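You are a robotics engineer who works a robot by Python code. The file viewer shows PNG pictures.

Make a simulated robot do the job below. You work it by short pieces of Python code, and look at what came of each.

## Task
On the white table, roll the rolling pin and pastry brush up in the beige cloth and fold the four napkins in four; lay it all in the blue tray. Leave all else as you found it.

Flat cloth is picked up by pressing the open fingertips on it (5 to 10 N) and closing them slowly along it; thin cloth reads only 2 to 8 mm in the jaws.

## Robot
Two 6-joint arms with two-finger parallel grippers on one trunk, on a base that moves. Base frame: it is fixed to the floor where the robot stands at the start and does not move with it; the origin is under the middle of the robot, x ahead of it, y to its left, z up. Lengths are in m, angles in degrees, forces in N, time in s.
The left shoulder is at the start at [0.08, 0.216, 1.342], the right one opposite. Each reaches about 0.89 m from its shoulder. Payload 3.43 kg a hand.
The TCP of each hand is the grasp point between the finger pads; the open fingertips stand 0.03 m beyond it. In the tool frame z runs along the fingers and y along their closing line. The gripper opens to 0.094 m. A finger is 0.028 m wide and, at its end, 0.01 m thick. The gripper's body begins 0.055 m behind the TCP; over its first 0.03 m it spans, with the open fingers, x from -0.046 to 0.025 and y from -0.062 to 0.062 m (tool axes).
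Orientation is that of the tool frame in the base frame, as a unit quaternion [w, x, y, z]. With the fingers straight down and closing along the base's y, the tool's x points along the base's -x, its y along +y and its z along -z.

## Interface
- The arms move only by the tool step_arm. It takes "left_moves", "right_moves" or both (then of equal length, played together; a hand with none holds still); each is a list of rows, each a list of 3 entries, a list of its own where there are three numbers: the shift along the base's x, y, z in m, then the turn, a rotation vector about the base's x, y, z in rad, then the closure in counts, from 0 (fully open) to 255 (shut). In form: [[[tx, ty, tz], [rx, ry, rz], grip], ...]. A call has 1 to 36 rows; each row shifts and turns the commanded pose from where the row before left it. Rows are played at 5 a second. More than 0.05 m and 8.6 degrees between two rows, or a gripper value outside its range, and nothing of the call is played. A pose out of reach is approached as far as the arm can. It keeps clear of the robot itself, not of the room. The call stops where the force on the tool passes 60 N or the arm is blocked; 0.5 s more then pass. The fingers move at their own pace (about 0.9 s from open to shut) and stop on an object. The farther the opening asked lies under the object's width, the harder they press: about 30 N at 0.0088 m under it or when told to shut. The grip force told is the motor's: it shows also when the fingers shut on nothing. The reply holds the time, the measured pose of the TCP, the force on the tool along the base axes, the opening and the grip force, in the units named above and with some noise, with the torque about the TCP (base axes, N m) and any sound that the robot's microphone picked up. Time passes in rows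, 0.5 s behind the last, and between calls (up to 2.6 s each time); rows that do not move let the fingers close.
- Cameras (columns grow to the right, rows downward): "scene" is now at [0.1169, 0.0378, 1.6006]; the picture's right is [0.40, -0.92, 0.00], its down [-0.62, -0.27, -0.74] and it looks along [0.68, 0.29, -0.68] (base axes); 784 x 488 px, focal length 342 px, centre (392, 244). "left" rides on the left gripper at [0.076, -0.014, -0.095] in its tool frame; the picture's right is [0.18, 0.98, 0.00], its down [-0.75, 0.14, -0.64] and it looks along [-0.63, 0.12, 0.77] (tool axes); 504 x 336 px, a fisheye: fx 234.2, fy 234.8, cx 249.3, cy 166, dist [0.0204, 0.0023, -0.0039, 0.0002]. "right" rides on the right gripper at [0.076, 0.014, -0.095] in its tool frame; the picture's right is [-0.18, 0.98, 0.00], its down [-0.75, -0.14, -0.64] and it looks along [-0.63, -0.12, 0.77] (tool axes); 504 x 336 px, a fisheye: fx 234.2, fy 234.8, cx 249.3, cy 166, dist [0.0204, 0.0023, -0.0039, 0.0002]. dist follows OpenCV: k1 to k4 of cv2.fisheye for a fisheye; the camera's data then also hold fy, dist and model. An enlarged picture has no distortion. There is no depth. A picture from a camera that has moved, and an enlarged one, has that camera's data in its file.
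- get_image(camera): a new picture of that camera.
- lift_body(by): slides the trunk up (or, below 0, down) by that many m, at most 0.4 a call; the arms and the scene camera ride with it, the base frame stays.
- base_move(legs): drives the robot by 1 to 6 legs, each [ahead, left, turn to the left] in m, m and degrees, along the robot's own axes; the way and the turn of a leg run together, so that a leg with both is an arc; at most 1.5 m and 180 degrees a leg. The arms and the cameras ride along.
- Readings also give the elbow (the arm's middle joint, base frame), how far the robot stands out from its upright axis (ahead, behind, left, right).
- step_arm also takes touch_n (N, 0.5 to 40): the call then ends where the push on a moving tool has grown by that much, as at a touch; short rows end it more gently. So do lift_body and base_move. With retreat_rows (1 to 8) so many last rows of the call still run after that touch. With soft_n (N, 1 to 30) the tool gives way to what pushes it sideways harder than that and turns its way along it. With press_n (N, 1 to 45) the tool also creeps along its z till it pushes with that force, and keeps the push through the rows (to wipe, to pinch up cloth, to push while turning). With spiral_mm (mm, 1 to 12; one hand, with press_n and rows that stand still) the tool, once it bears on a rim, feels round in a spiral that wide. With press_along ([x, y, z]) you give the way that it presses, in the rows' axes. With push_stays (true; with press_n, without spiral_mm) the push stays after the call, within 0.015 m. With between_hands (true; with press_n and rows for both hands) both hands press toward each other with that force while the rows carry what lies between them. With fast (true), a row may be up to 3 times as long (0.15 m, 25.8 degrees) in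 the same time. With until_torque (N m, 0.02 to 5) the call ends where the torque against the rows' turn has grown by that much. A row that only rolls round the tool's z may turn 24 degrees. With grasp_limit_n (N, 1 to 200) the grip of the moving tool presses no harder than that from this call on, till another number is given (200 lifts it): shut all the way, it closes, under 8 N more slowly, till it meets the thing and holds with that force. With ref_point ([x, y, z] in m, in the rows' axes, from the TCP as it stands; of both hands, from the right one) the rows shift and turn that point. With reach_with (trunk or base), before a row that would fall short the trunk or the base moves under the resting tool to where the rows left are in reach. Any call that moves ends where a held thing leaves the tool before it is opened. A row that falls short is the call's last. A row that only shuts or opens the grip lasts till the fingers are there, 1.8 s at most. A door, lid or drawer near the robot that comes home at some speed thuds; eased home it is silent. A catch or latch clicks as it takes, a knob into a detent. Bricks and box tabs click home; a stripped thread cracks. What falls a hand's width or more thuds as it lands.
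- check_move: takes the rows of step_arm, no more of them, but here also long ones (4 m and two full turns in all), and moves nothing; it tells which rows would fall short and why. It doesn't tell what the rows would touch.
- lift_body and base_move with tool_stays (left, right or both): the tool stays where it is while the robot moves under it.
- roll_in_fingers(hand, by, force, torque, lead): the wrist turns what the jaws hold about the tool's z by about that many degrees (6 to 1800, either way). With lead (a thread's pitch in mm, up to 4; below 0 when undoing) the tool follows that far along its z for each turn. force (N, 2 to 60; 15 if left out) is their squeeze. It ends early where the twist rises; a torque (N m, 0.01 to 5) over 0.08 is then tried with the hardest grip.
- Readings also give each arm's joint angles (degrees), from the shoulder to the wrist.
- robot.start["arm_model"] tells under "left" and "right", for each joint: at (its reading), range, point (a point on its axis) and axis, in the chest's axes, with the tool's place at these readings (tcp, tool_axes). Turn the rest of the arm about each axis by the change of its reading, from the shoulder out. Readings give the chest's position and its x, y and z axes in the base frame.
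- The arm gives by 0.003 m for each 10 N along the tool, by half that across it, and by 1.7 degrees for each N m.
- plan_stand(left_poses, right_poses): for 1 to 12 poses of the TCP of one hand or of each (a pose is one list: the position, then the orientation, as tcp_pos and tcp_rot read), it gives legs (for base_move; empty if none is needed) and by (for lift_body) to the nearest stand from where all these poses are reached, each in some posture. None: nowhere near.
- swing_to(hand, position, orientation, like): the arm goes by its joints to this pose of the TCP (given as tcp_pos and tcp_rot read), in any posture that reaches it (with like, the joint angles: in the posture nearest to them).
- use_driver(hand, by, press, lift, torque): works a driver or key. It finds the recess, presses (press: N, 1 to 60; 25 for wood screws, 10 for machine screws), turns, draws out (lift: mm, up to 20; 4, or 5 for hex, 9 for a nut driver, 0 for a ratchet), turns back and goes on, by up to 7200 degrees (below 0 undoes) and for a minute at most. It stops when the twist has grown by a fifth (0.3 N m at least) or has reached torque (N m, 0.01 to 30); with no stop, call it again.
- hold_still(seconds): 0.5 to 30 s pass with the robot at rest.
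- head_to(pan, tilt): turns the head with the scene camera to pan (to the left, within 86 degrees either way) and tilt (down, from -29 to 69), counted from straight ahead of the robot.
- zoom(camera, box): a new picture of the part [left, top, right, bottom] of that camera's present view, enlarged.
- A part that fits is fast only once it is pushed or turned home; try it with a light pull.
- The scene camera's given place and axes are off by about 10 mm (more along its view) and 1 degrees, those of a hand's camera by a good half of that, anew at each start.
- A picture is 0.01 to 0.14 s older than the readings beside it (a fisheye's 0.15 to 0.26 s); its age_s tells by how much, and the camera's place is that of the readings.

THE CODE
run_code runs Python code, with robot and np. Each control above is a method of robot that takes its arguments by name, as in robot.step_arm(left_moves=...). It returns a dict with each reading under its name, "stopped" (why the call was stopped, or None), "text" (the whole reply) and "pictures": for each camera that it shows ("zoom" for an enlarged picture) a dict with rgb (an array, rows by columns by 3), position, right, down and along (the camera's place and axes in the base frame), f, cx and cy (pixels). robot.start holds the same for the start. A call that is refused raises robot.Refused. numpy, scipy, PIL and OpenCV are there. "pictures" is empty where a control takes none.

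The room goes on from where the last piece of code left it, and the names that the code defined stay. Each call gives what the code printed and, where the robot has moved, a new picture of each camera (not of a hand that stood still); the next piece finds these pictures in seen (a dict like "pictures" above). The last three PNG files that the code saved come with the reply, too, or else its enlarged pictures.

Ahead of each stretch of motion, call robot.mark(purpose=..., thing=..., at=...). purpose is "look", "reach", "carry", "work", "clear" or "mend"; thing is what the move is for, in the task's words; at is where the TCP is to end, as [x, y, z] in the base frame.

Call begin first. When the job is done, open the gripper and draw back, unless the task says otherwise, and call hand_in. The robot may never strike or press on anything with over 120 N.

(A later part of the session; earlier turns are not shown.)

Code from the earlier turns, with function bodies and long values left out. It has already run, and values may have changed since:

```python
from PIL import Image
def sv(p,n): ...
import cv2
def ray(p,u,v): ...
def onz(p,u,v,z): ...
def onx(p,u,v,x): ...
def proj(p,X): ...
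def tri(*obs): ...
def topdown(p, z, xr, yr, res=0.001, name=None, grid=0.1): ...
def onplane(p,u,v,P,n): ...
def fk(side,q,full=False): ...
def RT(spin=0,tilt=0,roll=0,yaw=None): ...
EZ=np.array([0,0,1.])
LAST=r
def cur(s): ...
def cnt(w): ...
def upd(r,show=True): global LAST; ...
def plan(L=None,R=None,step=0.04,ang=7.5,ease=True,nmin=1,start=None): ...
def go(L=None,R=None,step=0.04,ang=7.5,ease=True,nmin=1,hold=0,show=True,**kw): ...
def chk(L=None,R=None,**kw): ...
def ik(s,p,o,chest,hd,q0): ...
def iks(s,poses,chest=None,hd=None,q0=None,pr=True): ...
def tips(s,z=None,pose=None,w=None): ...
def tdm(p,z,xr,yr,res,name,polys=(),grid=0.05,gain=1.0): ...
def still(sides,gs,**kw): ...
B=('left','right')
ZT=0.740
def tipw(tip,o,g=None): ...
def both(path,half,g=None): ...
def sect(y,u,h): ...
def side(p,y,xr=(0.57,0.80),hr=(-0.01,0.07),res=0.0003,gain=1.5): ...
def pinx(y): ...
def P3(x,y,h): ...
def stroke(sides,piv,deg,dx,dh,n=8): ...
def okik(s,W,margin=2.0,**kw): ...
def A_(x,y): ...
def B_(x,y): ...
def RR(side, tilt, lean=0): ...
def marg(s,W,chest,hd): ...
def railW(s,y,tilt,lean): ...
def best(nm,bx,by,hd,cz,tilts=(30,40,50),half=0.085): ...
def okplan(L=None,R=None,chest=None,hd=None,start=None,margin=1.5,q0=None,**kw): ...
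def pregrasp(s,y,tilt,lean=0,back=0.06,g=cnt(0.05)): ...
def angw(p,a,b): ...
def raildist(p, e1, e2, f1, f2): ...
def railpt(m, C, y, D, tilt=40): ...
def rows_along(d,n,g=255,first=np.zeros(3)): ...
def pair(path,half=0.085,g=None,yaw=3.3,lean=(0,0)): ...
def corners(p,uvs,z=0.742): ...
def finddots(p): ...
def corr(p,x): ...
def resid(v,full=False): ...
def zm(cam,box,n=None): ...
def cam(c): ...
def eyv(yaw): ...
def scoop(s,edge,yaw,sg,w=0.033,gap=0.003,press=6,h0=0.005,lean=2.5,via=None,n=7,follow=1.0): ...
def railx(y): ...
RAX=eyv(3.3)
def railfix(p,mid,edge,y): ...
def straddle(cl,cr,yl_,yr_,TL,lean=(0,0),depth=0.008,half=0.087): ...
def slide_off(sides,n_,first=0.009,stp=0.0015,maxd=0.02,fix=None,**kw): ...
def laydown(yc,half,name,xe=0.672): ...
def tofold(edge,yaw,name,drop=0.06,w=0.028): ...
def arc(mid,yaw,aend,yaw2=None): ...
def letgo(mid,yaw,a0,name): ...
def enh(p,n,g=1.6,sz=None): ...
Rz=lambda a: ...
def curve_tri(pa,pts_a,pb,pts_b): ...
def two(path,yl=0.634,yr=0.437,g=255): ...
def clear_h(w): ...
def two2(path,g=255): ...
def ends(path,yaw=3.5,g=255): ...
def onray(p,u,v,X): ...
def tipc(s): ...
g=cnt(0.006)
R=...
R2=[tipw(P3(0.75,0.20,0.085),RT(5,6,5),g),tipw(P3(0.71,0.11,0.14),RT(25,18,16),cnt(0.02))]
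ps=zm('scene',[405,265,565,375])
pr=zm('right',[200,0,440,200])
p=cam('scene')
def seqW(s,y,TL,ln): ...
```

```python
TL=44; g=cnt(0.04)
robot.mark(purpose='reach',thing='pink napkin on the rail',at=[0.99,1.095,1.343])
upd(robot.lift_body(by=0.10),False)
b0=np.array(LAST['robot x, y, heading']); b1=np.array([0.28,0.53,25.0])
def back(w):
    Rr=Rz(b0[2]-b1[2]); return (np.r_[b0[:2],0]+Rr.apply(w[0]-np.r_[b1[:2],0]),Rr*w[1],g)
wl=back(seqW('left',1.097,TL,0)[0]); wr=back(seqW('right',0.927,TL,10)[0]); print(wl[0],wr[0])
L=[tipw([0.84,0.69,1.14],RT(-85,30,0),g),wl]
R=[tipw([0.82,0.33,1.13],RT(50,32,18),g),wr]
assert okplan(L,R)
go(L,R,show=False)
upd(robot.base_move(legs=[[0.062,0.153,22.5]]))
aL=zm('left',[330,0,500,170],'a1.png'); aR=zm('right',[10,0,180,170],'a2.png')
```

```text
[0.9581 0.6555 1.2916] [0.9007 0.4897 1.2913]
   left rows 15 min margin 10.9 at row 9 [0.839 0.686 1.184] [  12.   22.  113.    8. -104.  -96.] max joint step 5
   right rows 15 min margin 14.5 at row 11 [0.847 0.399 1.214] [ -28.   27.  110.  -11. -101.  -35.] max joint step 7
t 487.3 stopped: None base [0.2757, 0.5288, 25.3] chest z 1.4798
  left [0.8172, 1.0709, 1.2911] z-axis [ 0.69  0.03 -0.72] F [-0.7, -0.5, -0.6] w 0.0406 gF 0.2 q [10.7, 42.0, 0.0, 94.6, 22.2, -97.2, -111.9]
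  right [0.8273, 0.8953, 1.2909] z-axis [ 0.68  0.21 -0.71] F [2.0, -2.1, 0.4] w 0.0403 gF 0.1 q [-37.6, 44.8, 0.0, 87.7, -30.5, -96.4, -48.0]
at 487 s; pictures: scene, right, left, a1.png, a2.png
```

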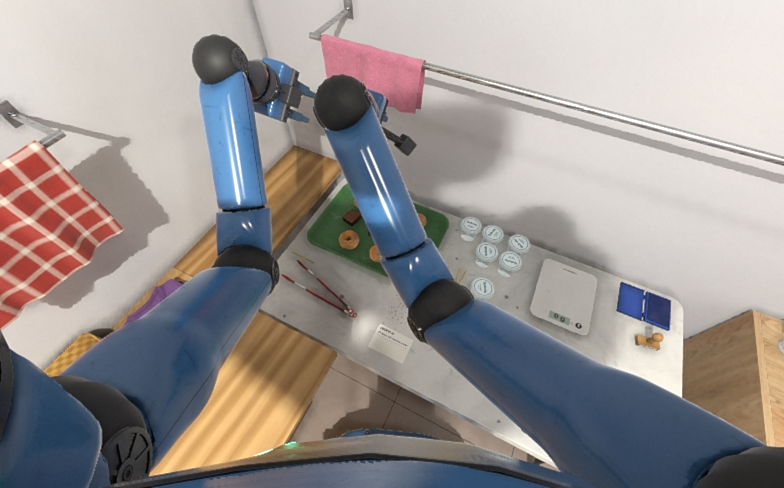

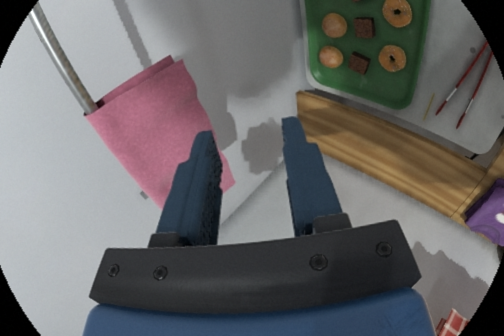

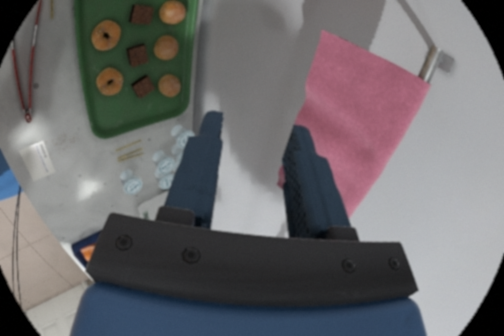

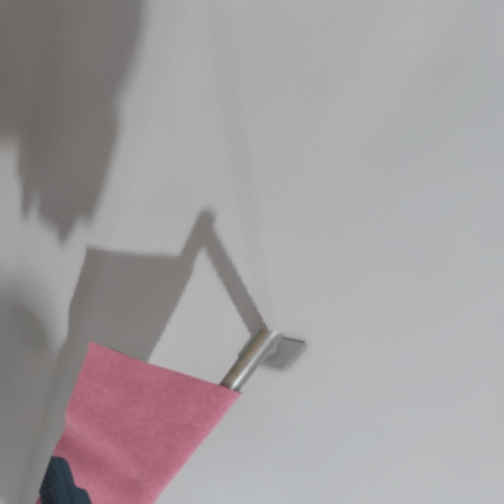

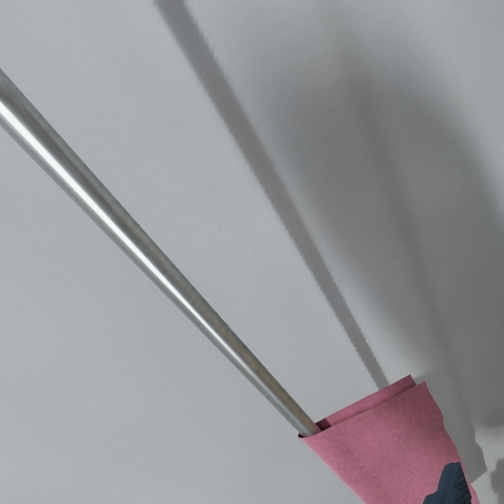

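```python
aS=zm('scene',[300,10,460,110],'a3.png'); s0=cam('scene')
print(tri((aL,231,387),(s0,322,37)),tri((aR,310,431),(s0,425,66)))
L=[tipw([0.90,1.097,1.35],RR('left',46,0),g),pregrasp('left',1.097,TL,0,back=0.055,g=g)]
R=[tipw([0.91,0.927,1.35],RR('right',46,10),g),pregrasp('right',0.927,TL,10,back=0.055,g=g)]
assert okplan(L,R,step=0.03)
go(L,R,step=0.03,hold=1)
bL=zm('left',[165,0,325,130]); bR=zm('right',[195,0,355,130])
Image.fromarray(np.concatenate([bL['rgb'],bR['rgb']],1)).save('q.png'); sv(aS,'a3.png')
```

```text
(array([1.0018, 1.138 , 1.3311]), array([0.0009, 0.0009])) (array([1.0185, 0.8896, 1.3271]), array([0.0055, 0.0055]))
   left rows 7 min margin 17.8 at row 1 [0.823 1.076 1.305] [  11.   44.   93.   23.  -97. -112.] max joint step 9
   right rows 7 min margin 18.3 at row 1 [0.833 0.901 1.305] [-37.  47.  86. -31. -97. -49.] max joint step 6
t 489.4 stopped: None base [0.2758, 0.5284, 25.2] chest z 1.4798
  left [0.9416, 1.0906, 1.394] z-axis [ 0.69  0.05 -0.72] F [-0.3, -0.6, -1.2] w 0.0406 gF 0.0 q [5.7, 69.0, 0.0, 57.2, 18.4, -85.7, -112.1]
  right [0.9521, 0.9147, 1.3934] z-axis [ 0.67  0.21 -0.71] F [1.1, -2.7, 0.4] w 0.0403 gF 0.1 q [-28.3, 67.9, 0.0, 59.1, -24.3, -88.2, -51.7]
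   ["left joints allow a turn about the tool's z of: [60.0, -280.0]", "right joints allow a turn about the tool's z of: [220.0, -120.0]"]
at 489 s; pictures: scene, right, left, q.png, a3.png
```

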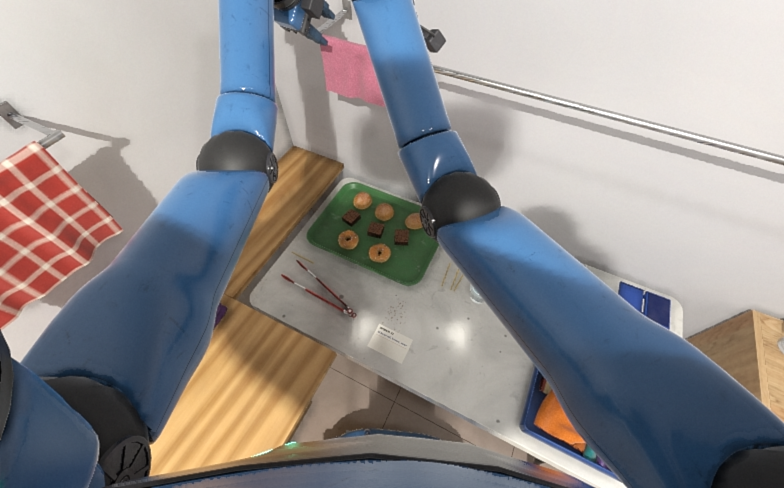

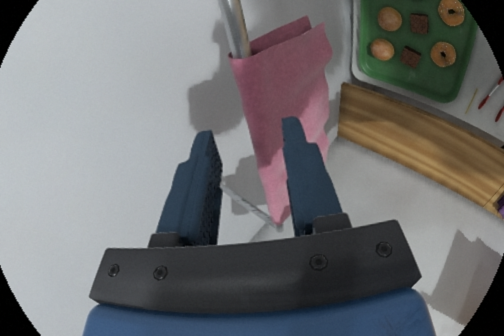

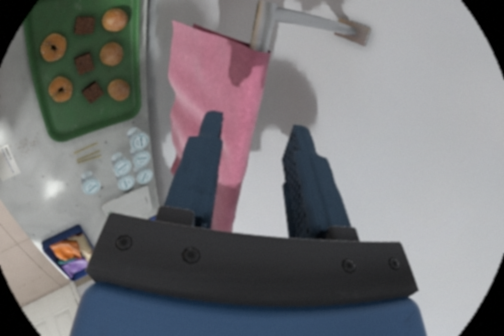

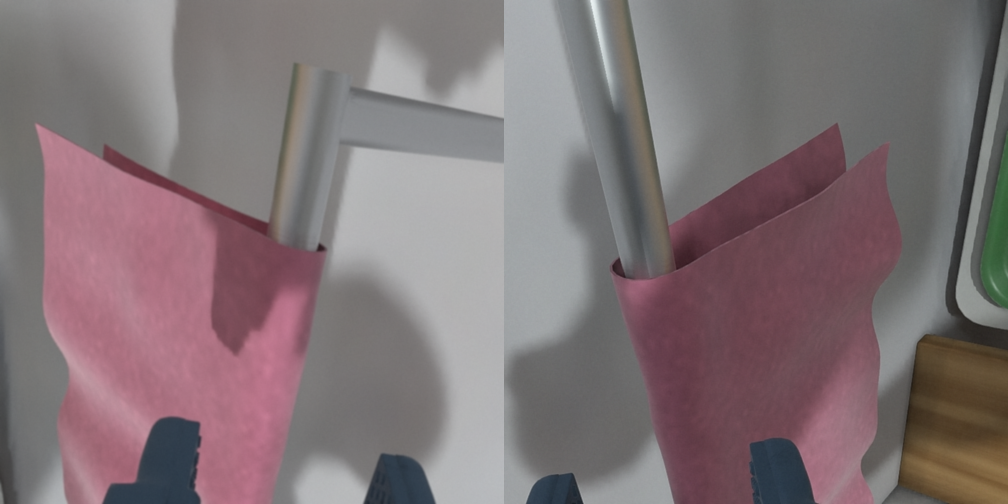

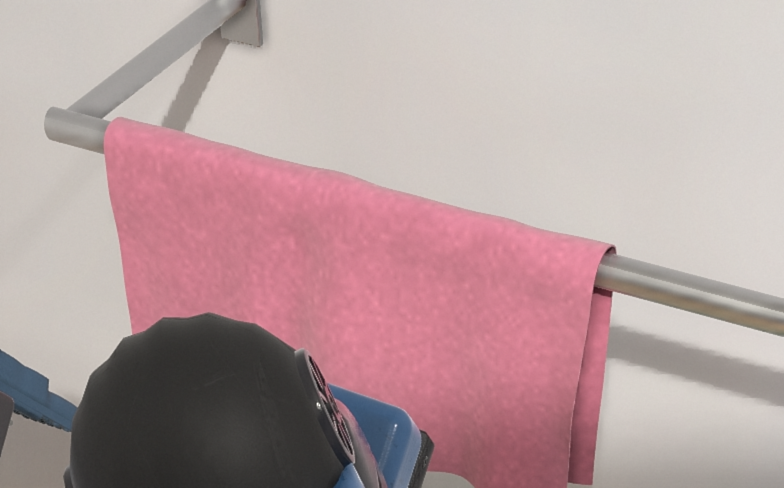

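```python
cl,e1=tri((aL,231,386),(bL,294,238)); cr,e2=tri((aR,310,430),(bR,143,267)); print(cl,e1,cr,e2)
print(tri((aL,231,386),(bL,294,238),(aS,108,137)),tri((aR,310,430),(bR,143,267),(aS,603,271)))
cl2=onray(bL,294,238,cl); cr2=onray(bR,143,267,cr); print(cl2,cr2)
for p_,a,b,c_ in ((bL,(269,232),(319,243),cl2),(bR,(117,268),(169,260),cr2)):
    o,d1=ray(p_,*a); o,d2=ray(p_,*b); print('dia',np.linalg.norm(d1-d2)*np.linalg.norm(c_-o))
print(tri((aL,90,342),(bL,36,124)),tri((aR,426,382),(bR,384,144)),tri((aR,411,375),(bR,333,123)))
```

```text
[0.9958 1.1367 1.3307] [0.0016 0.0016] [1.0146 0.8915 1.3268] [0.0016 0.0016]
(array([0.9974, 1.1365, 1.3306]), array([0.0018, 0.0017, 0.0011])) (array([1.0159, 0.8903, 1.3272]), array([0.0032, 0.0011, 0.0035]))
[0.9958 1.1352 1.331 ] [1.0151 0.89   1.3264]
dia 0.013751666499811022
dia 0.014427299272555122
(array([0.9853, 1.1392, 1.2095]), array([0.0005, 0.0005])) (array([1.0062, 0.8995, 1.2102]), array([0.0027, 0.0027])) (array([1.0245, 0.8936, 1.2147]), array([0.003, 0.003]))
at 489 s; pictures: none, as the robot has not moved
```

```python
cL_=zm('left',[238,18,288,68]); cR_=zm('right',[210,20,260,70])
im=np.concatenate([cL_['rgb'],cR_['rgb']],1); im=np.clip((im.astype(float)-60)*2.0,0,255).astype(np.uint8); Image.fromarray(im).save('q.png')
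def width(p,row):
    g_=p['rgb'][row-4:row+5].astype(float).mean(0); d=np.abs(np.diff(cv2.GaussianBlur(g_[None],(0,0),2)[0],axis=0)).sum(1); return d
from scipy.signal import find_peaks
for p_ in (cL_,cR_):
    for row in (120,200,260):
        d=width(p_,row); pk=find_peaks(d,height=3,distance=8)[0]; print(row,[(int(k),round(d[k],1)) for k in pk])
```

```text
120 [(165, np.float64(15.4)), (173, np.float64(6.1)), (181, np.float64(4.1)), (204, np.float64(4.5)), (231, np.float64(7.2)), (289, np.float64(4.3)), (330, np.float64(8.0)), (366, np.float64(6.4))]
200 [(152, np.float64(13.6)), (161, np.float64(5.1)), (170, np.float64(3.6)), (183, np.float64(3.7)), (195, np.float64(3.6)), (215, np.float64(6.2)), (227, np.float64(6.7)), (246, np.float64(3.8)), (275, np.float64(3.8)), (313, np.float64(9.0)), (349, np.float64(7.0))]
260 [(11, np.float64(4.7)), (85, np.float64(9.2)), (140, np.float64(16.9)), (151, np.float64(6.4)), (176, np.float64(3.5)), (199, np.float64(6.6)), (216, np.float64(6.1)), (232, np.float64(4.6)), (247, np.float64(3.8)), (262, np.float64(3.8)), (301, np.float64(11.2)), (340, np.float64(7.2))]
120 [(66, np.float64(3.6)), (176, np.float64(13.8)), (220, np.float64(4.9)), (232, np.float64(3.5)), (247, np.float64(5.2)), (270, np.float64(5.3)), (344, np.float64(5.2)), (355, np.float64(24.8))]
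200 [(80, np.float64(3.8)), (196, np.float64(12.3)), (236, np.float64(5.1)), (250, np.float64(4.1)), (263, np.float64(4.7)), (271, np.float64(4.5)), (291, np.float64(4.3)), (301, np.float64(4.9)), (309, np.float64(4.1)), (359, np.float64(5.1)), (370, np.float64(14.2)), (443, np.float64(4.7))]
260 [(210, np.float64(13.0)), (251, np.float64(5.8)), (259, np.float64(4.5)), (273, np.float64(4.9)), (282, np.float64(3.5)), (293, np.float64(5.4)), (302, np.float64(3.2)), (314, np.float64(4.1)), (371, np.float64(6.1)), (381, np.float64(13.6))]
at 489 s; pictures: q.png
```

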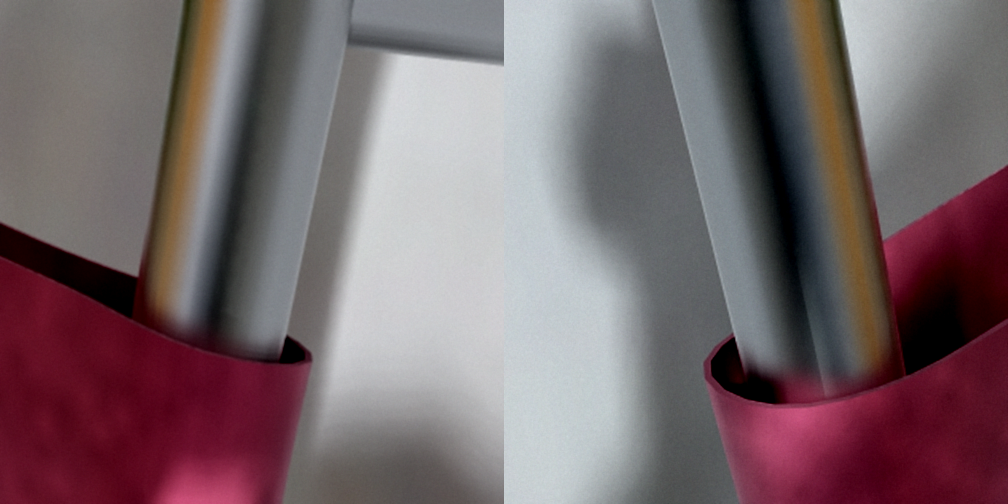

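```python
def axis_from(p,e1,e2,X,r=0.007):
    o=np.array(p['position']); ns=[]
    for e in (e1,e2):
        d=ray(p,*e)[1]; d=d-RAX*(d@RAX); ns.append(d/np.linalg.norm(d))
    al=np.arccos(ns[0]@ns[1]); m=ns[0]+ns[1]; m/=np.linalg.norm(m); P=o+m*r/np.sin(al/2)
    P=P+RAX*((X-P)@RAX); v=X-o; v=v-RAX*(v@RAX)
    return P,r/np.sin(al/2),np.linalg.norm(v)
for row,a,b in [(200,152.5,313.5),(260,140.5,301.5)]: print(axis_from(cL_,(a,row),(b,row),cl2))
for row,a,b in [(200,196.5,370.5),(260,210.5,381.5)]: print(axis_from(cR_,(a,row),(b,row),cr2))
```

```text
(array([0.9977, 1.1353, 1.3288]), np.float64(0.18087102808432892), np.float64(0.17802964013559366))
(array([0.9951, 1.1351, 1.3311]), np.float64(0.17744222365901866), np.float64(0.17802964013559366))
(array([1.0118, 0.8899, 1.3288]), np.float64(0.16257339321978542), np.float64(0.1666803089986959))
(array([1.0111, 0.8898, 1.3295]), np.float64(0.16156921435196644), np.float64(0.1666803089986959))
at 489 s; pictures: none, as the robot has not moved
```

```python
cl2=np.array([0.9962,1.1352,1.3306]); cr2=np.array([1.0135,0.8899,1.3276])
NN,ym=straddle(cl2,cr2,1.1365,0.8895,TL,lean=(0,10),depth=0.014,half=0.085)
bL2=zm('left',[190,40,330,180]); bR2=zm('right',[180,40,320,180])
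Image.fromarray(np.concatenate([bL2['rgb'],bR2['rgb']],1)).save('q.png')
```

```text
left rows 6 min margin 24.0 at row 6 [0.987 1.097 1.342] [   4.   76.   32.   19.  -68. -117.] max joint step 6
   right rows 6 min margin 28.0 at row 1 [0.957 0.916 1.388] [-28.  68.  58. -24. -87. -51.] max joint step 4
t 491.8 stopped: None base [0.2759, 0.5284, 25.2] chest z 1.4798
  left [0.9876, 1.0971, 1.3426] z-axis [ 0.69  0.04 -0.72] F [-0.1, -0.2, -1.8] w 0.0406 gF 0.1 q [4.3, 75.2, 0.0, 33.5, 19.2, -68.9, -116.5]
  right [1.0011, 0.9229, 1.3388] z-axis [ 0.67  0.21 -0.71] F [1.0, -2.4, 1.3] w 0.0403 gF 0.1 q [-25.4, 71.0, 0.0, 41.5, -23.4, -74.0, -48.1]
   ["left joints allow a turn about the tool's z of: [50.0, -280.0]", "right joints allow a turn about the tool's z of: [220.0, -120.0]"]
t 494.1 stopped: None base [0.2759, 0.5284, 25.2] chest z 1.4798
  left [0.9874, 1.0976, 1.3416] z-axis [ 0.69  0.04 -0.72] F [-2.2, -0.4, -0.3] w 0.0157 gF 14.3 q [4.4, 75.8, 0.0, 32.2, 19.3, -68.6, -116.6]
  right [1.0012, 0.9234, 1.3396] z-axis [ 0.68  0.21 -0.71] F [-0.7, -2.5, 3.1] w 0.0161 gF 13.6 q [-25.5, 71.4, 0.0, 40.8, -23.9, -73.8, -48.2]
   ["left joints allow a turn about the tool's z of: [50.0, -280.0]", "right joints allow a turn about the tool's z of: [220.0, -120.0]"]
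left shift across -0.0008 force across -1.8
right shift across 0.0006 force across 1.5
at 495 s; pictures: scene, right, left, q.png
```

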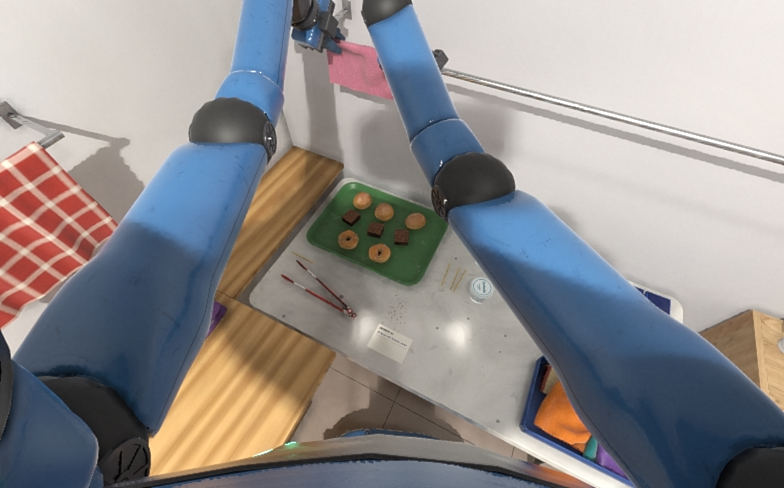

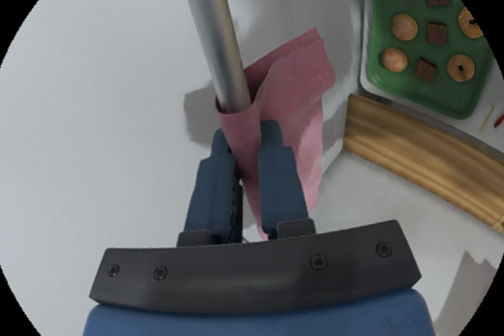

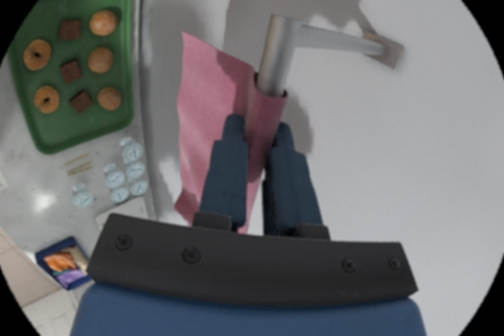

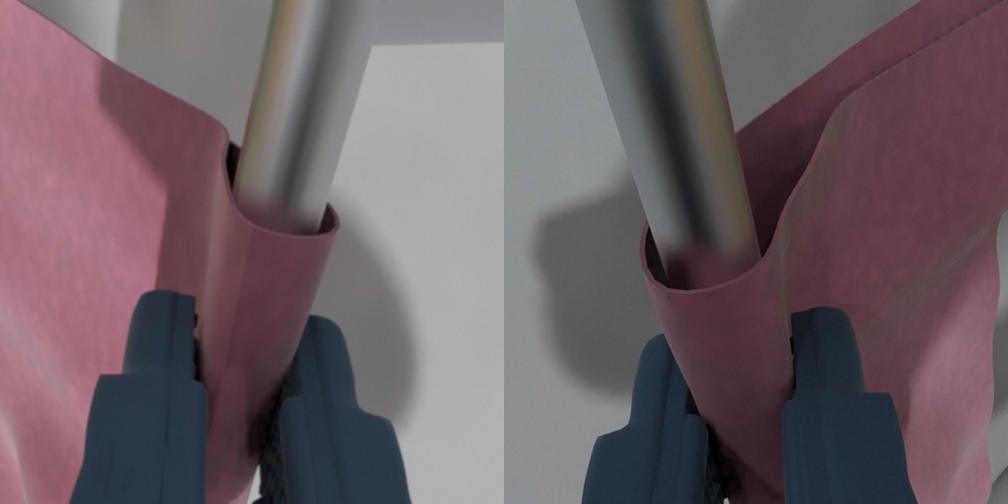

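```python
e_=RT(0,TL,yaw=3.3).apply([-1,0,0])
robot.mark(purpose='carry',thing='pink napkin: off the rail, to the table',at=[0.65,0.61,0.78])
slide_off(B,NN,first=0.0155,maxd=0.024,fix={'left':-0.0005*e_,'right':0.0004*e_},grasp_limit_n=25)
bL2=zm('left',[190,40,330,180]); bR2=zm('right',[180,40,320,180])
Image.fromarray(np.concatenate([bL2['rgb'],bR2['rgb']],1)).save('q.png')
```

```text
[('left', 0.0155, 0.0157, 29.5, 11.2), ('right', 0.0155, 0.0157, 28.4, 8.6)] None
[('left', 0.017, 0.0157, 29.4, 12.6), ('right', 0.017, 0.0157, 28.4, 9.2)] None
[('left', 0.0185, 0.0157, 29.5, 12.7), ('right', 0.0185, 0.0157, 28.3, 10.1)] None
[('left', 0.02, 0.0157, 29.7, 12.9), ('right', 0.02, 0.0157, 28.8, 11.7)] None
[('left', 0.0215, 0.0157, 30.0, 11.2), ('right', 0.0215, 0.0157, 28.1, 9.0)] None
[('left', 0.023, 0.0021, 29.9, -0.1), ('right', 0.023, 0.0021, 30.2, -2.7)] None
at 504 s; pictures: scene, right, left, q.png
```

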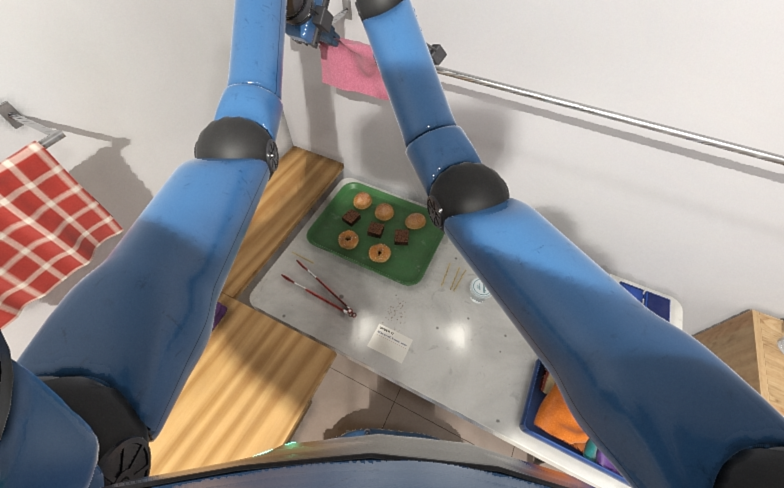

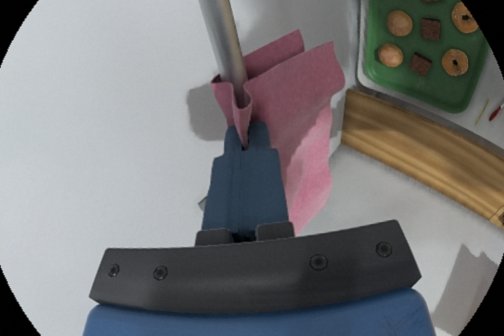

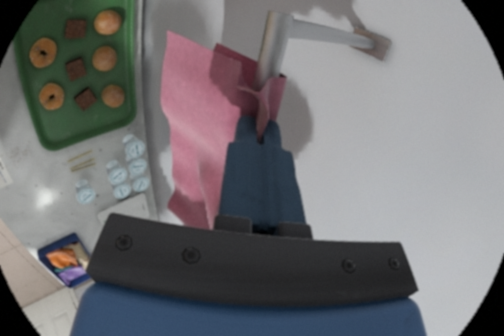

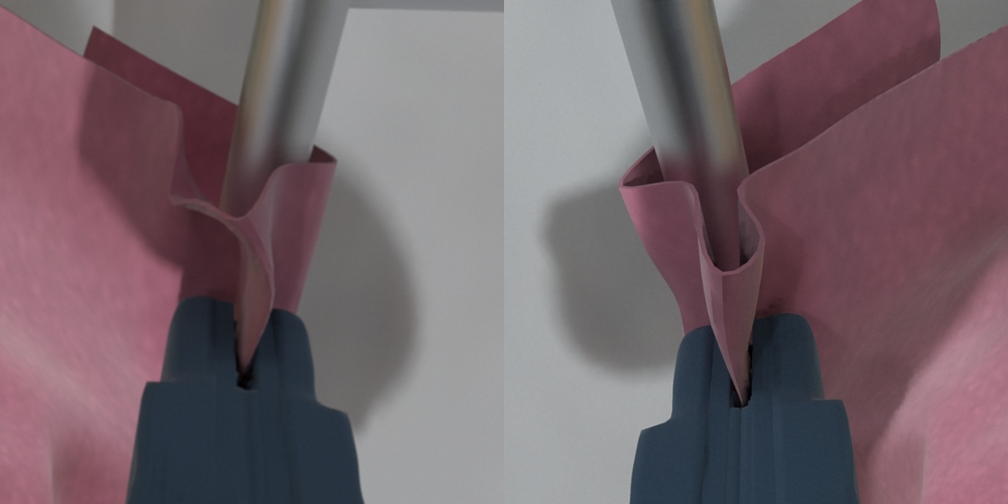

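```python
tl_,tr_=tipc('left'),tipc('right'); half=np.linalg.norm(tl_-tr_)/2; c0=(tl_+tr_)/2; print(tl_,tr_,half)
xr=1.005; yc=c0[1]
L,R=pair([(xr-0.04,yc-0.002,1.372,47,(0,10)),(xr-0.12,yc-0.012,1.366,57,(0,8)),(0.85,yc-0.06,1.29,56,(0,4))],half=half)
assert okplan(L,R,step=0.03)
go(L,R,step=0.03)
```

```text
[0.991  1.0972 1.3373] [1.0033 0.9283 1.3357] 0.08468993267796247
   left rows 9 min margin 25.1 at row 7 [0.83  1.063 1.352] [  11.   43.   99.   27.  -90. -110.] max joint step 12
   right rows 9 min margin 21.8 at row 8 [0.832 0.874 1.323] [-40.  43.  91. -44. -93. -50.] max joint step 8
t 506.3 stopped: None base [0.2759, 0.5284, 25.2] chest z 1.4799
  left [0.8226, 1.0363, 1.3052] z-axis [ 0.83  0.04 -0.56] F [-1.7, 0.1, 0.4] w 0.0021 gF 30.2 q [9.2, 35.3, 0.0, 103.5, 25.5, -87.3, -109.6]
  right [0.8324, 0.8649, 1.3055] z-axis [ 0.82  0.12 -0.56] F [1.4, -0.6, 1.5] w 0.0021 gF 29.7 q [-39.7, 41.0, 0.0, 92.2, -43.8, -92.9, -49.5]
   ["left joints allow a turn about the tool's z of: [60.0, -280.0]", "right joints allow a turn about the tool's z of: [220.0, -120.0]"]
at 507 s; pictures: scene, right, left
```

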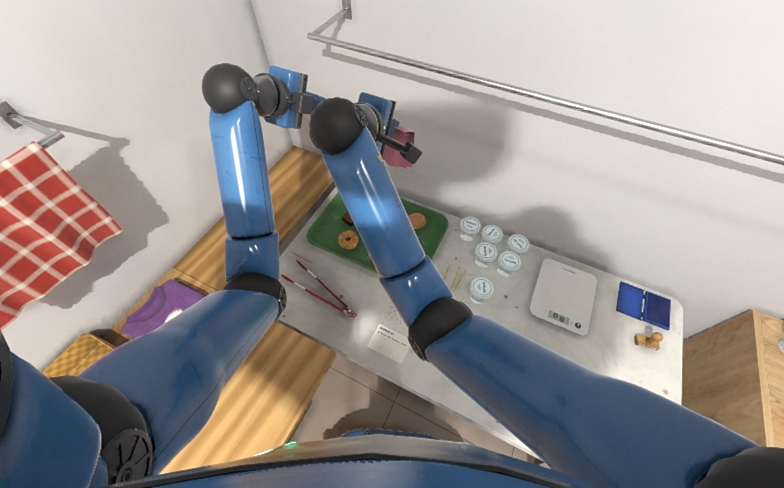

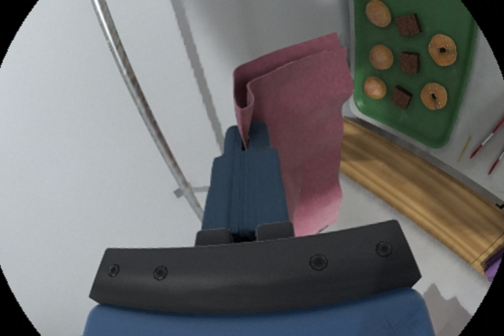

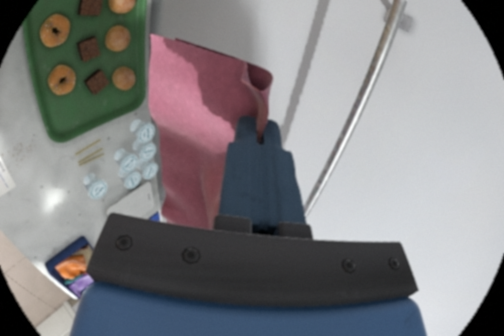

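```python
upd(robot.lift_body(by=-0.10),False)
upd(robot.base_move(legs=[[-0.060,-0.152,-22.4]]),False)
tl_,tr_=tipc('left'),tipc('right'); c0=(tl_+tr_)/2; d=tl_-tr_; yw0=np.degrees(np.arctan2(-d[0],d[1])); print(c0,yw0,LAST['robot x, y, heading'])
Lm,Rm=pair([(0.86,0.53,1.06,45)],half=half); dz=Rz((yw0-3.3)*0.4); cm=np.array([0.86,0.53,1.06])
Lm=[(cm+dz.apply(Lm[0][0]-cm),dz*Lm[0][1],None)]; Rm=[(cm+dz.apply(Rm[0][0]-cm),dz*Rm[0][1],None)]
L,R=pair([(0.79,0.53,0.90,32)],half=half); L=Lm+L; R=Rm+R
out,tr=plan(L,R,step=0.035)
print(np.linalg.norm(tr['left'][0]+tr['left'][1].apply([0,0,0.03])-tr['right'][0]-tr['right'][1].apply([0,0,0.03]),axis=1).round(4))
assert okplan(L,R,step=0.035)
go(L,R,step=0.035,hold=1)
```

```text
[0.9472 0.5413 1.189 ] -18.92723757788858 [0.2549, 0.3713, 2.5]
[0.1696 0.1692 0.1688 0.1689 0.1691 0.1693 0.1692 0.169  0.169  0.1691 0.1693 0.1694]
   left rows 11 min margin 25.2 at row 3 [0.893 0.621 1.144] [   7.   24.  114.   17.  -90. -104.] max joint step 5
   right rows 11 min margin 21.2 at row 3 [0.86  0.454 1.144] [-40.  32. 100. -37. -94. -53.] max joint step 4
t 516.5 stopped: None base [0.255, 0.3718, 2.6] chest z 1.3799
  left [0.7688, 0.6146, 0.9249] z-axis [ 0.53  0.03 -0.85] F [0.6, 0.9, -1.2] w 0.0021 gF 29.7 q [0.5, -1.6, 0.0, 113.1, 0.0, -79.6, -89.9]
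  right [0.7797, 0.445, 0.9254] z-axis [ 0.53  0.03 -0.85] F [1.0, -1.4, 0.9] w 0.0021 gF 30.2 q [-38.0, 12.8, 0.0, 95.5, -19.1, -82.4, -54.5]
   ["left joints allow a turn about the tool's z of: [80.0, -260.0]", "right joints allow a turn about the tool's z of: [220.0, -110.0]"]
at 517 s; pictures: scene, right, left
```

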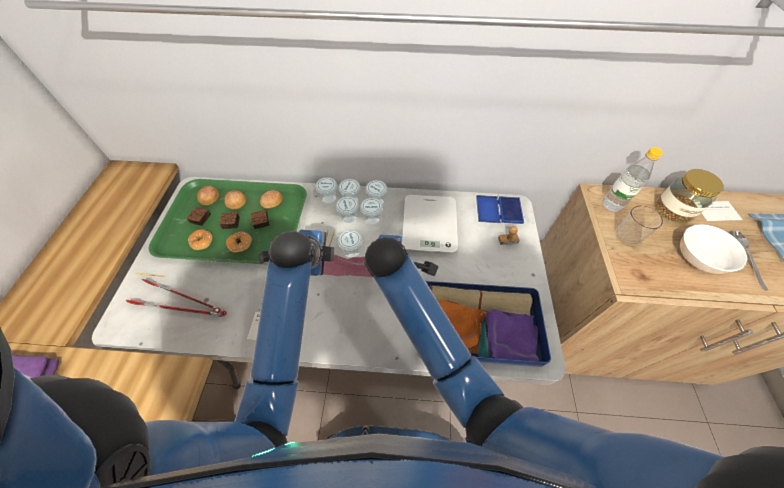

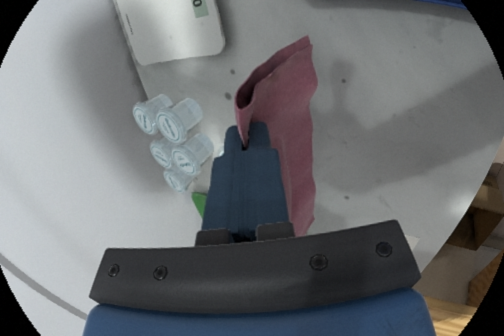

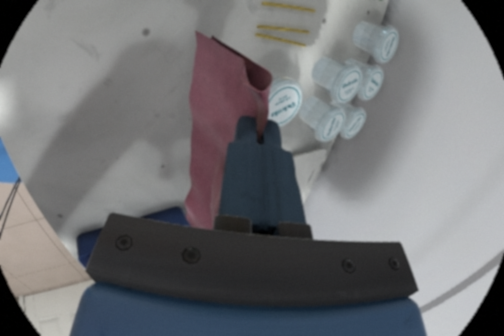

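```python
laydown(0.528,half,'pink napkin')
w=0.028; g=cnt(w+0.001); c=np.r_[0.706,0.657,ZT]+eyv(3.3)*(0.003-w/2)
L=[tipw(P3(0.665,c[1]-0.005,0.075),RT(-45,15),g),tipw(c+EZ*0.05,RT(0,0,-2.5,yaw=3.3),g)]
R=[tipw(P3(0.65,0.35,0.10),RT(50,22),g),tipw(P3(0.69,0.235,0.12),RT(0,12),g)]
robot.mark(purpose='reach',thing='pink napkin: its left end',at=[c[0],c[1],0.771])
assert okplan(L,R)
go(L,R)
ps=zm('scene',[290,265,430,355]); enh(ps,'z1.png',1.2,1.3)
tdm(ps,ZT+0.002,(0.60,0.82),(0.36,0.70),0.0004,'td.png',gain=1.2)
tdm(cam('left'),ZT+0.002,(0.60,0.82),(0.52,0.72),0.0003,'td2.png',gain=1.5)
```

```text
left rows 12 min margin 35.7 at row 1 [0.77  0.616 0.914] [  1.  -2. 111.   0. -78. -90.] max joint step 4
   right rows 12 min margin 34.5 at row 1 [0.78  0.446 0.914] [-38.  13.  93. -19. -80. -54.] max joint step 4
t 520.6 stopped: None base [0.255, 0.3718, 2.6] chest z 1.38
  left [0.648, 0.6095, 0.7791] z-axis [ 0.64  0.04 -0.77] F [0.6, 0.6, -0.1] w 0.0178 gF 0.0 q [0.9, -23.8, 0.0, 102.8, 0.2, -38.9, -90.6]
  right [0.6576, 0.4406, 0.7784] z-axis [ 0.64  0.04 -0.76] F [-0.5, -2.8, 1.9] w 0.0178 gF 0.0 q [-53.9, -3.0, 0.0, 84.9, -36.3, -60.7, -24.6]
   ["left joints allow a turn about the tool's z of: [80.0, -260.0]", "right joints allow a turn about the tool's z of: [190.0, -140.0]"]
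t 522.2 stopped: None base [0.255, 0.3718, 2.6] chest z 1.3799
  left [0.6159, 0.6083, 0.8213] z-axis [ 0.53  0.03 -0.85] F [-0.3, -0.3, -2.2] w 0.0178 gF 0.0 q [1.3, -27.3, 0.0, 115.8, 0.6, -56.6, -90.7]
  right [0.6252, 0.4392, 0.8208] z-axis [ 0.53  0.03 -0.85] F [-0.3, -1.5, -0.4] w 0.0178 gF 0.0 q [-55.2, -5.1, 0.0, 98.1, -26.5, -74.9, -32.3]
   ["left joints allow a turn about the tool's z of: [80.0, -260.0]", "right joints allow a turn about the tool's z of: [200.0, -140.0]"]
   left rows 15 min margin 17.6 at row 15 [0.707 0.647 0.82 ] [  7.   5.  92.   3. -97.  -6.] max joint step 7
   right rows 15 min margin 16.8 at row 15 [0.684 0.235 0.889] [-11.  -7. 117.  -2. -98.  10.] max joint step 4
t 525.7 stopped: None base [0.255, 0.3718, 2.6] chest z 1.38
  left [0.7069, 0.6475, 0.8195] z-axis [ 0.   -0.04 -1.  ] F [-0.6, 0.6, 0.7] w 0.0287 gF 0.0 q [7.2, 4.8, 0.0, 92.3, 2.4, -97.4, -6.2]
  right [0.6847, 0.2346, 0.8888] z-axis [ 0.2   0.01 -0.98] F [0.3, -1.2, 1.1] w 0.029 gF 0.1 q [-11.2, -6.6, 0.0, 116.6, -2.2, -98.5, 10.5]
   ["left joints allow a turn about the tool's z of: [160.0, -170.0]", "right joints allow a turn about the tool's z of: [160.0, -180.0]"]
at 526 s; pictures: scene, right, left, z1.png, td.png, td2.png
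```

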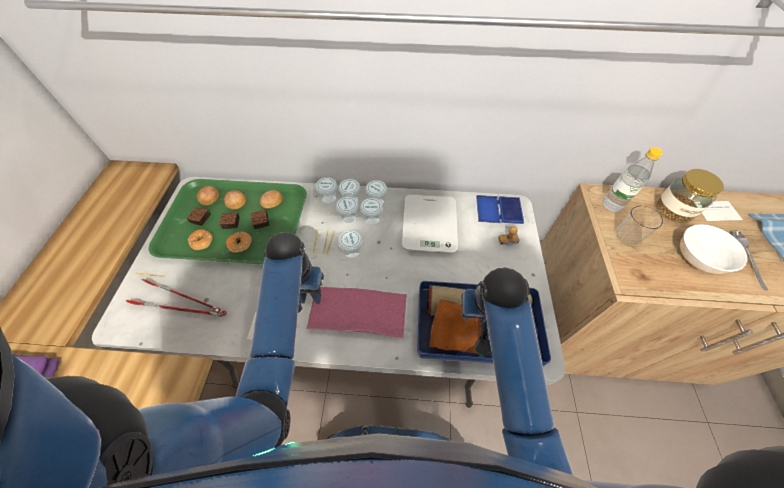

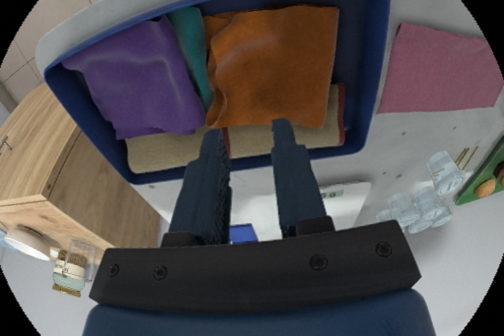

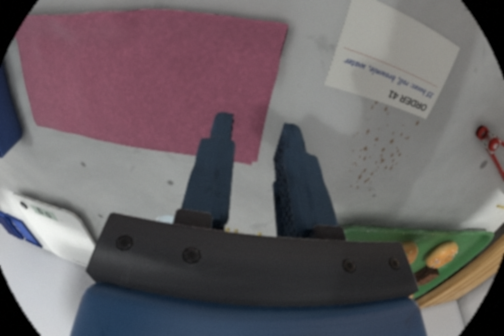

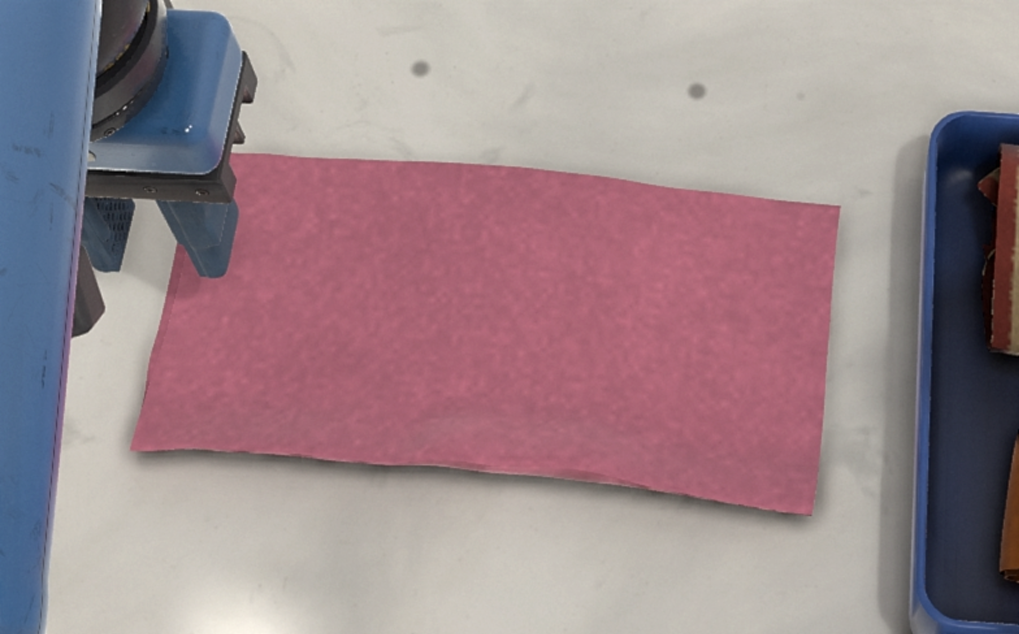

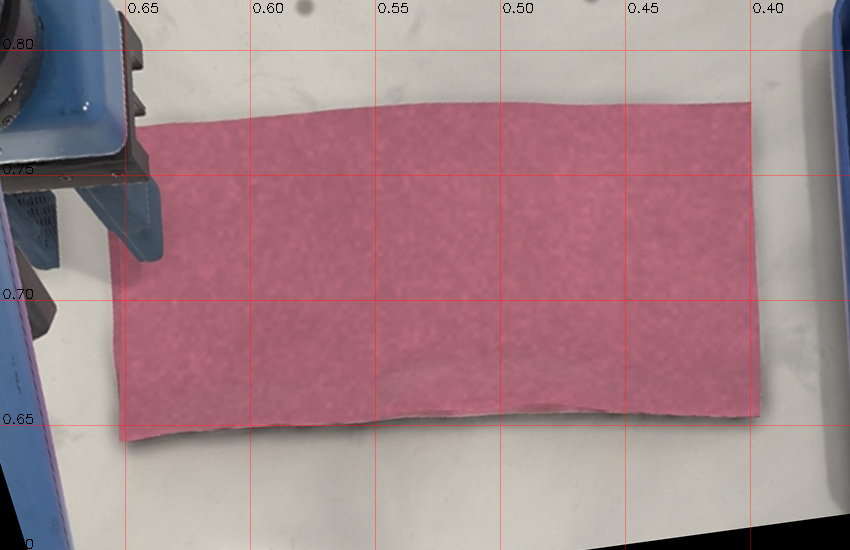

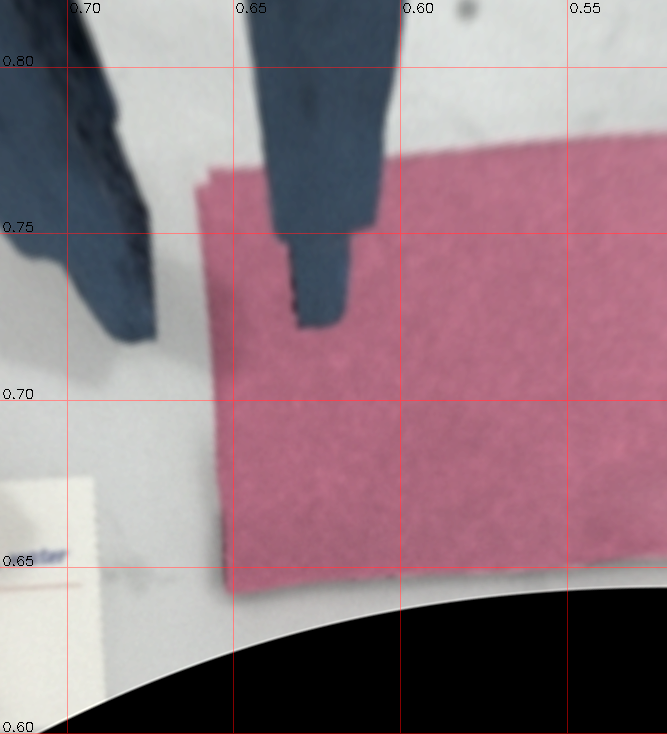

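```python
robot.mark(purpose='work',thing='pink napkin: second fold',at=[0.716,0.415,0.785])
scoop('left',np.array([0.704,0.656]),3.5,+1,w=0.028,gap=0.0025,h0=0.0035)
wl=LAST['left_gripper_width']; print(wl)
mid=np.array([0.710,0.527]); yw=2.8; ey=eyv(yw); m3=np.r_[mid,ZT]
if 0.0018<=wl<=0.006:
    go(L=[tipw(m3+ey*0.101+EZ*0.025,RT(0,0,0,yaw=yw),255),tipw(m3+ey*0.085+EZ*0.052,RT(0,0,3,yaw=yw),255),tipw(m3+ey*0.05+EZ*0.08,RT(0,0,6,yaw=yw),255)],step=0.02)
pl=zm('left',[140,0,380,200]); enh(pl,'z2.png',1.6,1.5)
ps=zm('scene',[290,265,430,355]); enh(ps,'z1.png',1.2,1.3)
pr=zm('right',[380,0,504,150]); enh(pr,'z3.png',1.6,1.5)
```

```text
t 528.2 stopped: None base [0.255, 0.3718, 2.6] chest z 1.38
  left [0.7045, 0.6456, 0.7705] z-axis [ 0.   -0.04 -1.  ] F [-1.0, 0.2, 5.7] w 0.0287 gF 0.3 q [6.9, 5.0, 0.0, 83.1, 2.3, -88.4, -6.4]
  right [0.6841, 0.2342, 0.8894] z-axis [ 0.2   0.01 -0.98] F [0.8, -1.3, 0.8] w 0.029 gF 0.0 q [-11.2, -6.6, 0.0, 116.7, -2.3, -98.5, 10.4]
   ["left joints allow a turn about the tool's z of: [160.0, -170.0]"]
t 530.0 stopped: None base [0.255, 0.3718, 2.6] chest z 1.38
  left [0.7056, 0.6346, 0.7711] z-axis [ 0.   -0.04 -1.  ] F [0.3, 1.8, 6.5] w 0.0024 gF 6.8 q [5.2, 4.9, 0.0, 83.4, 2.3, -88.5, -4.6]
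  right [0.6841, 0.2344, 0.8896] z-axis [ 0.2   0.01 -0.98] F [0.8, -1.4, 0.6] w 0.029 gF 0.0 q [-11.2, -6.6, 0.0, 116.7, -2.3, -98.5, 10.4]
   ["left joints allow a turn about the tool's z of: [160.0, -170.0]"]
0.0024
t 532.2 stopped: None base [0.255, 0.3718, 2.6] chest z 1.38
  left [0.7076, 0.5725, 0.8469] z-axis [-0.01  0.1  -1.  ] F [-0.7, 1.3, -0.3] w 0.0024 gF 7.2 q [-8.2, 4.9, 0.0, 96.9, -5.7, -102.8, 6.9]
  right [0.6845, 0.2344, 0.8894] z-axis [ 0.2   0.01 -0.98] F [0.5, -1.9, 0.8] w 0.029 gF 0.0 q [-11.2, -6.6, 0.0, 116.7, -2.3, -98.6, 10.4]
   ["left joints allow a turn about the tool's z of: [170.0, -160.0]"]
at 532 s; pictures: scene, left, z2.png, z1.png, z3.png
```

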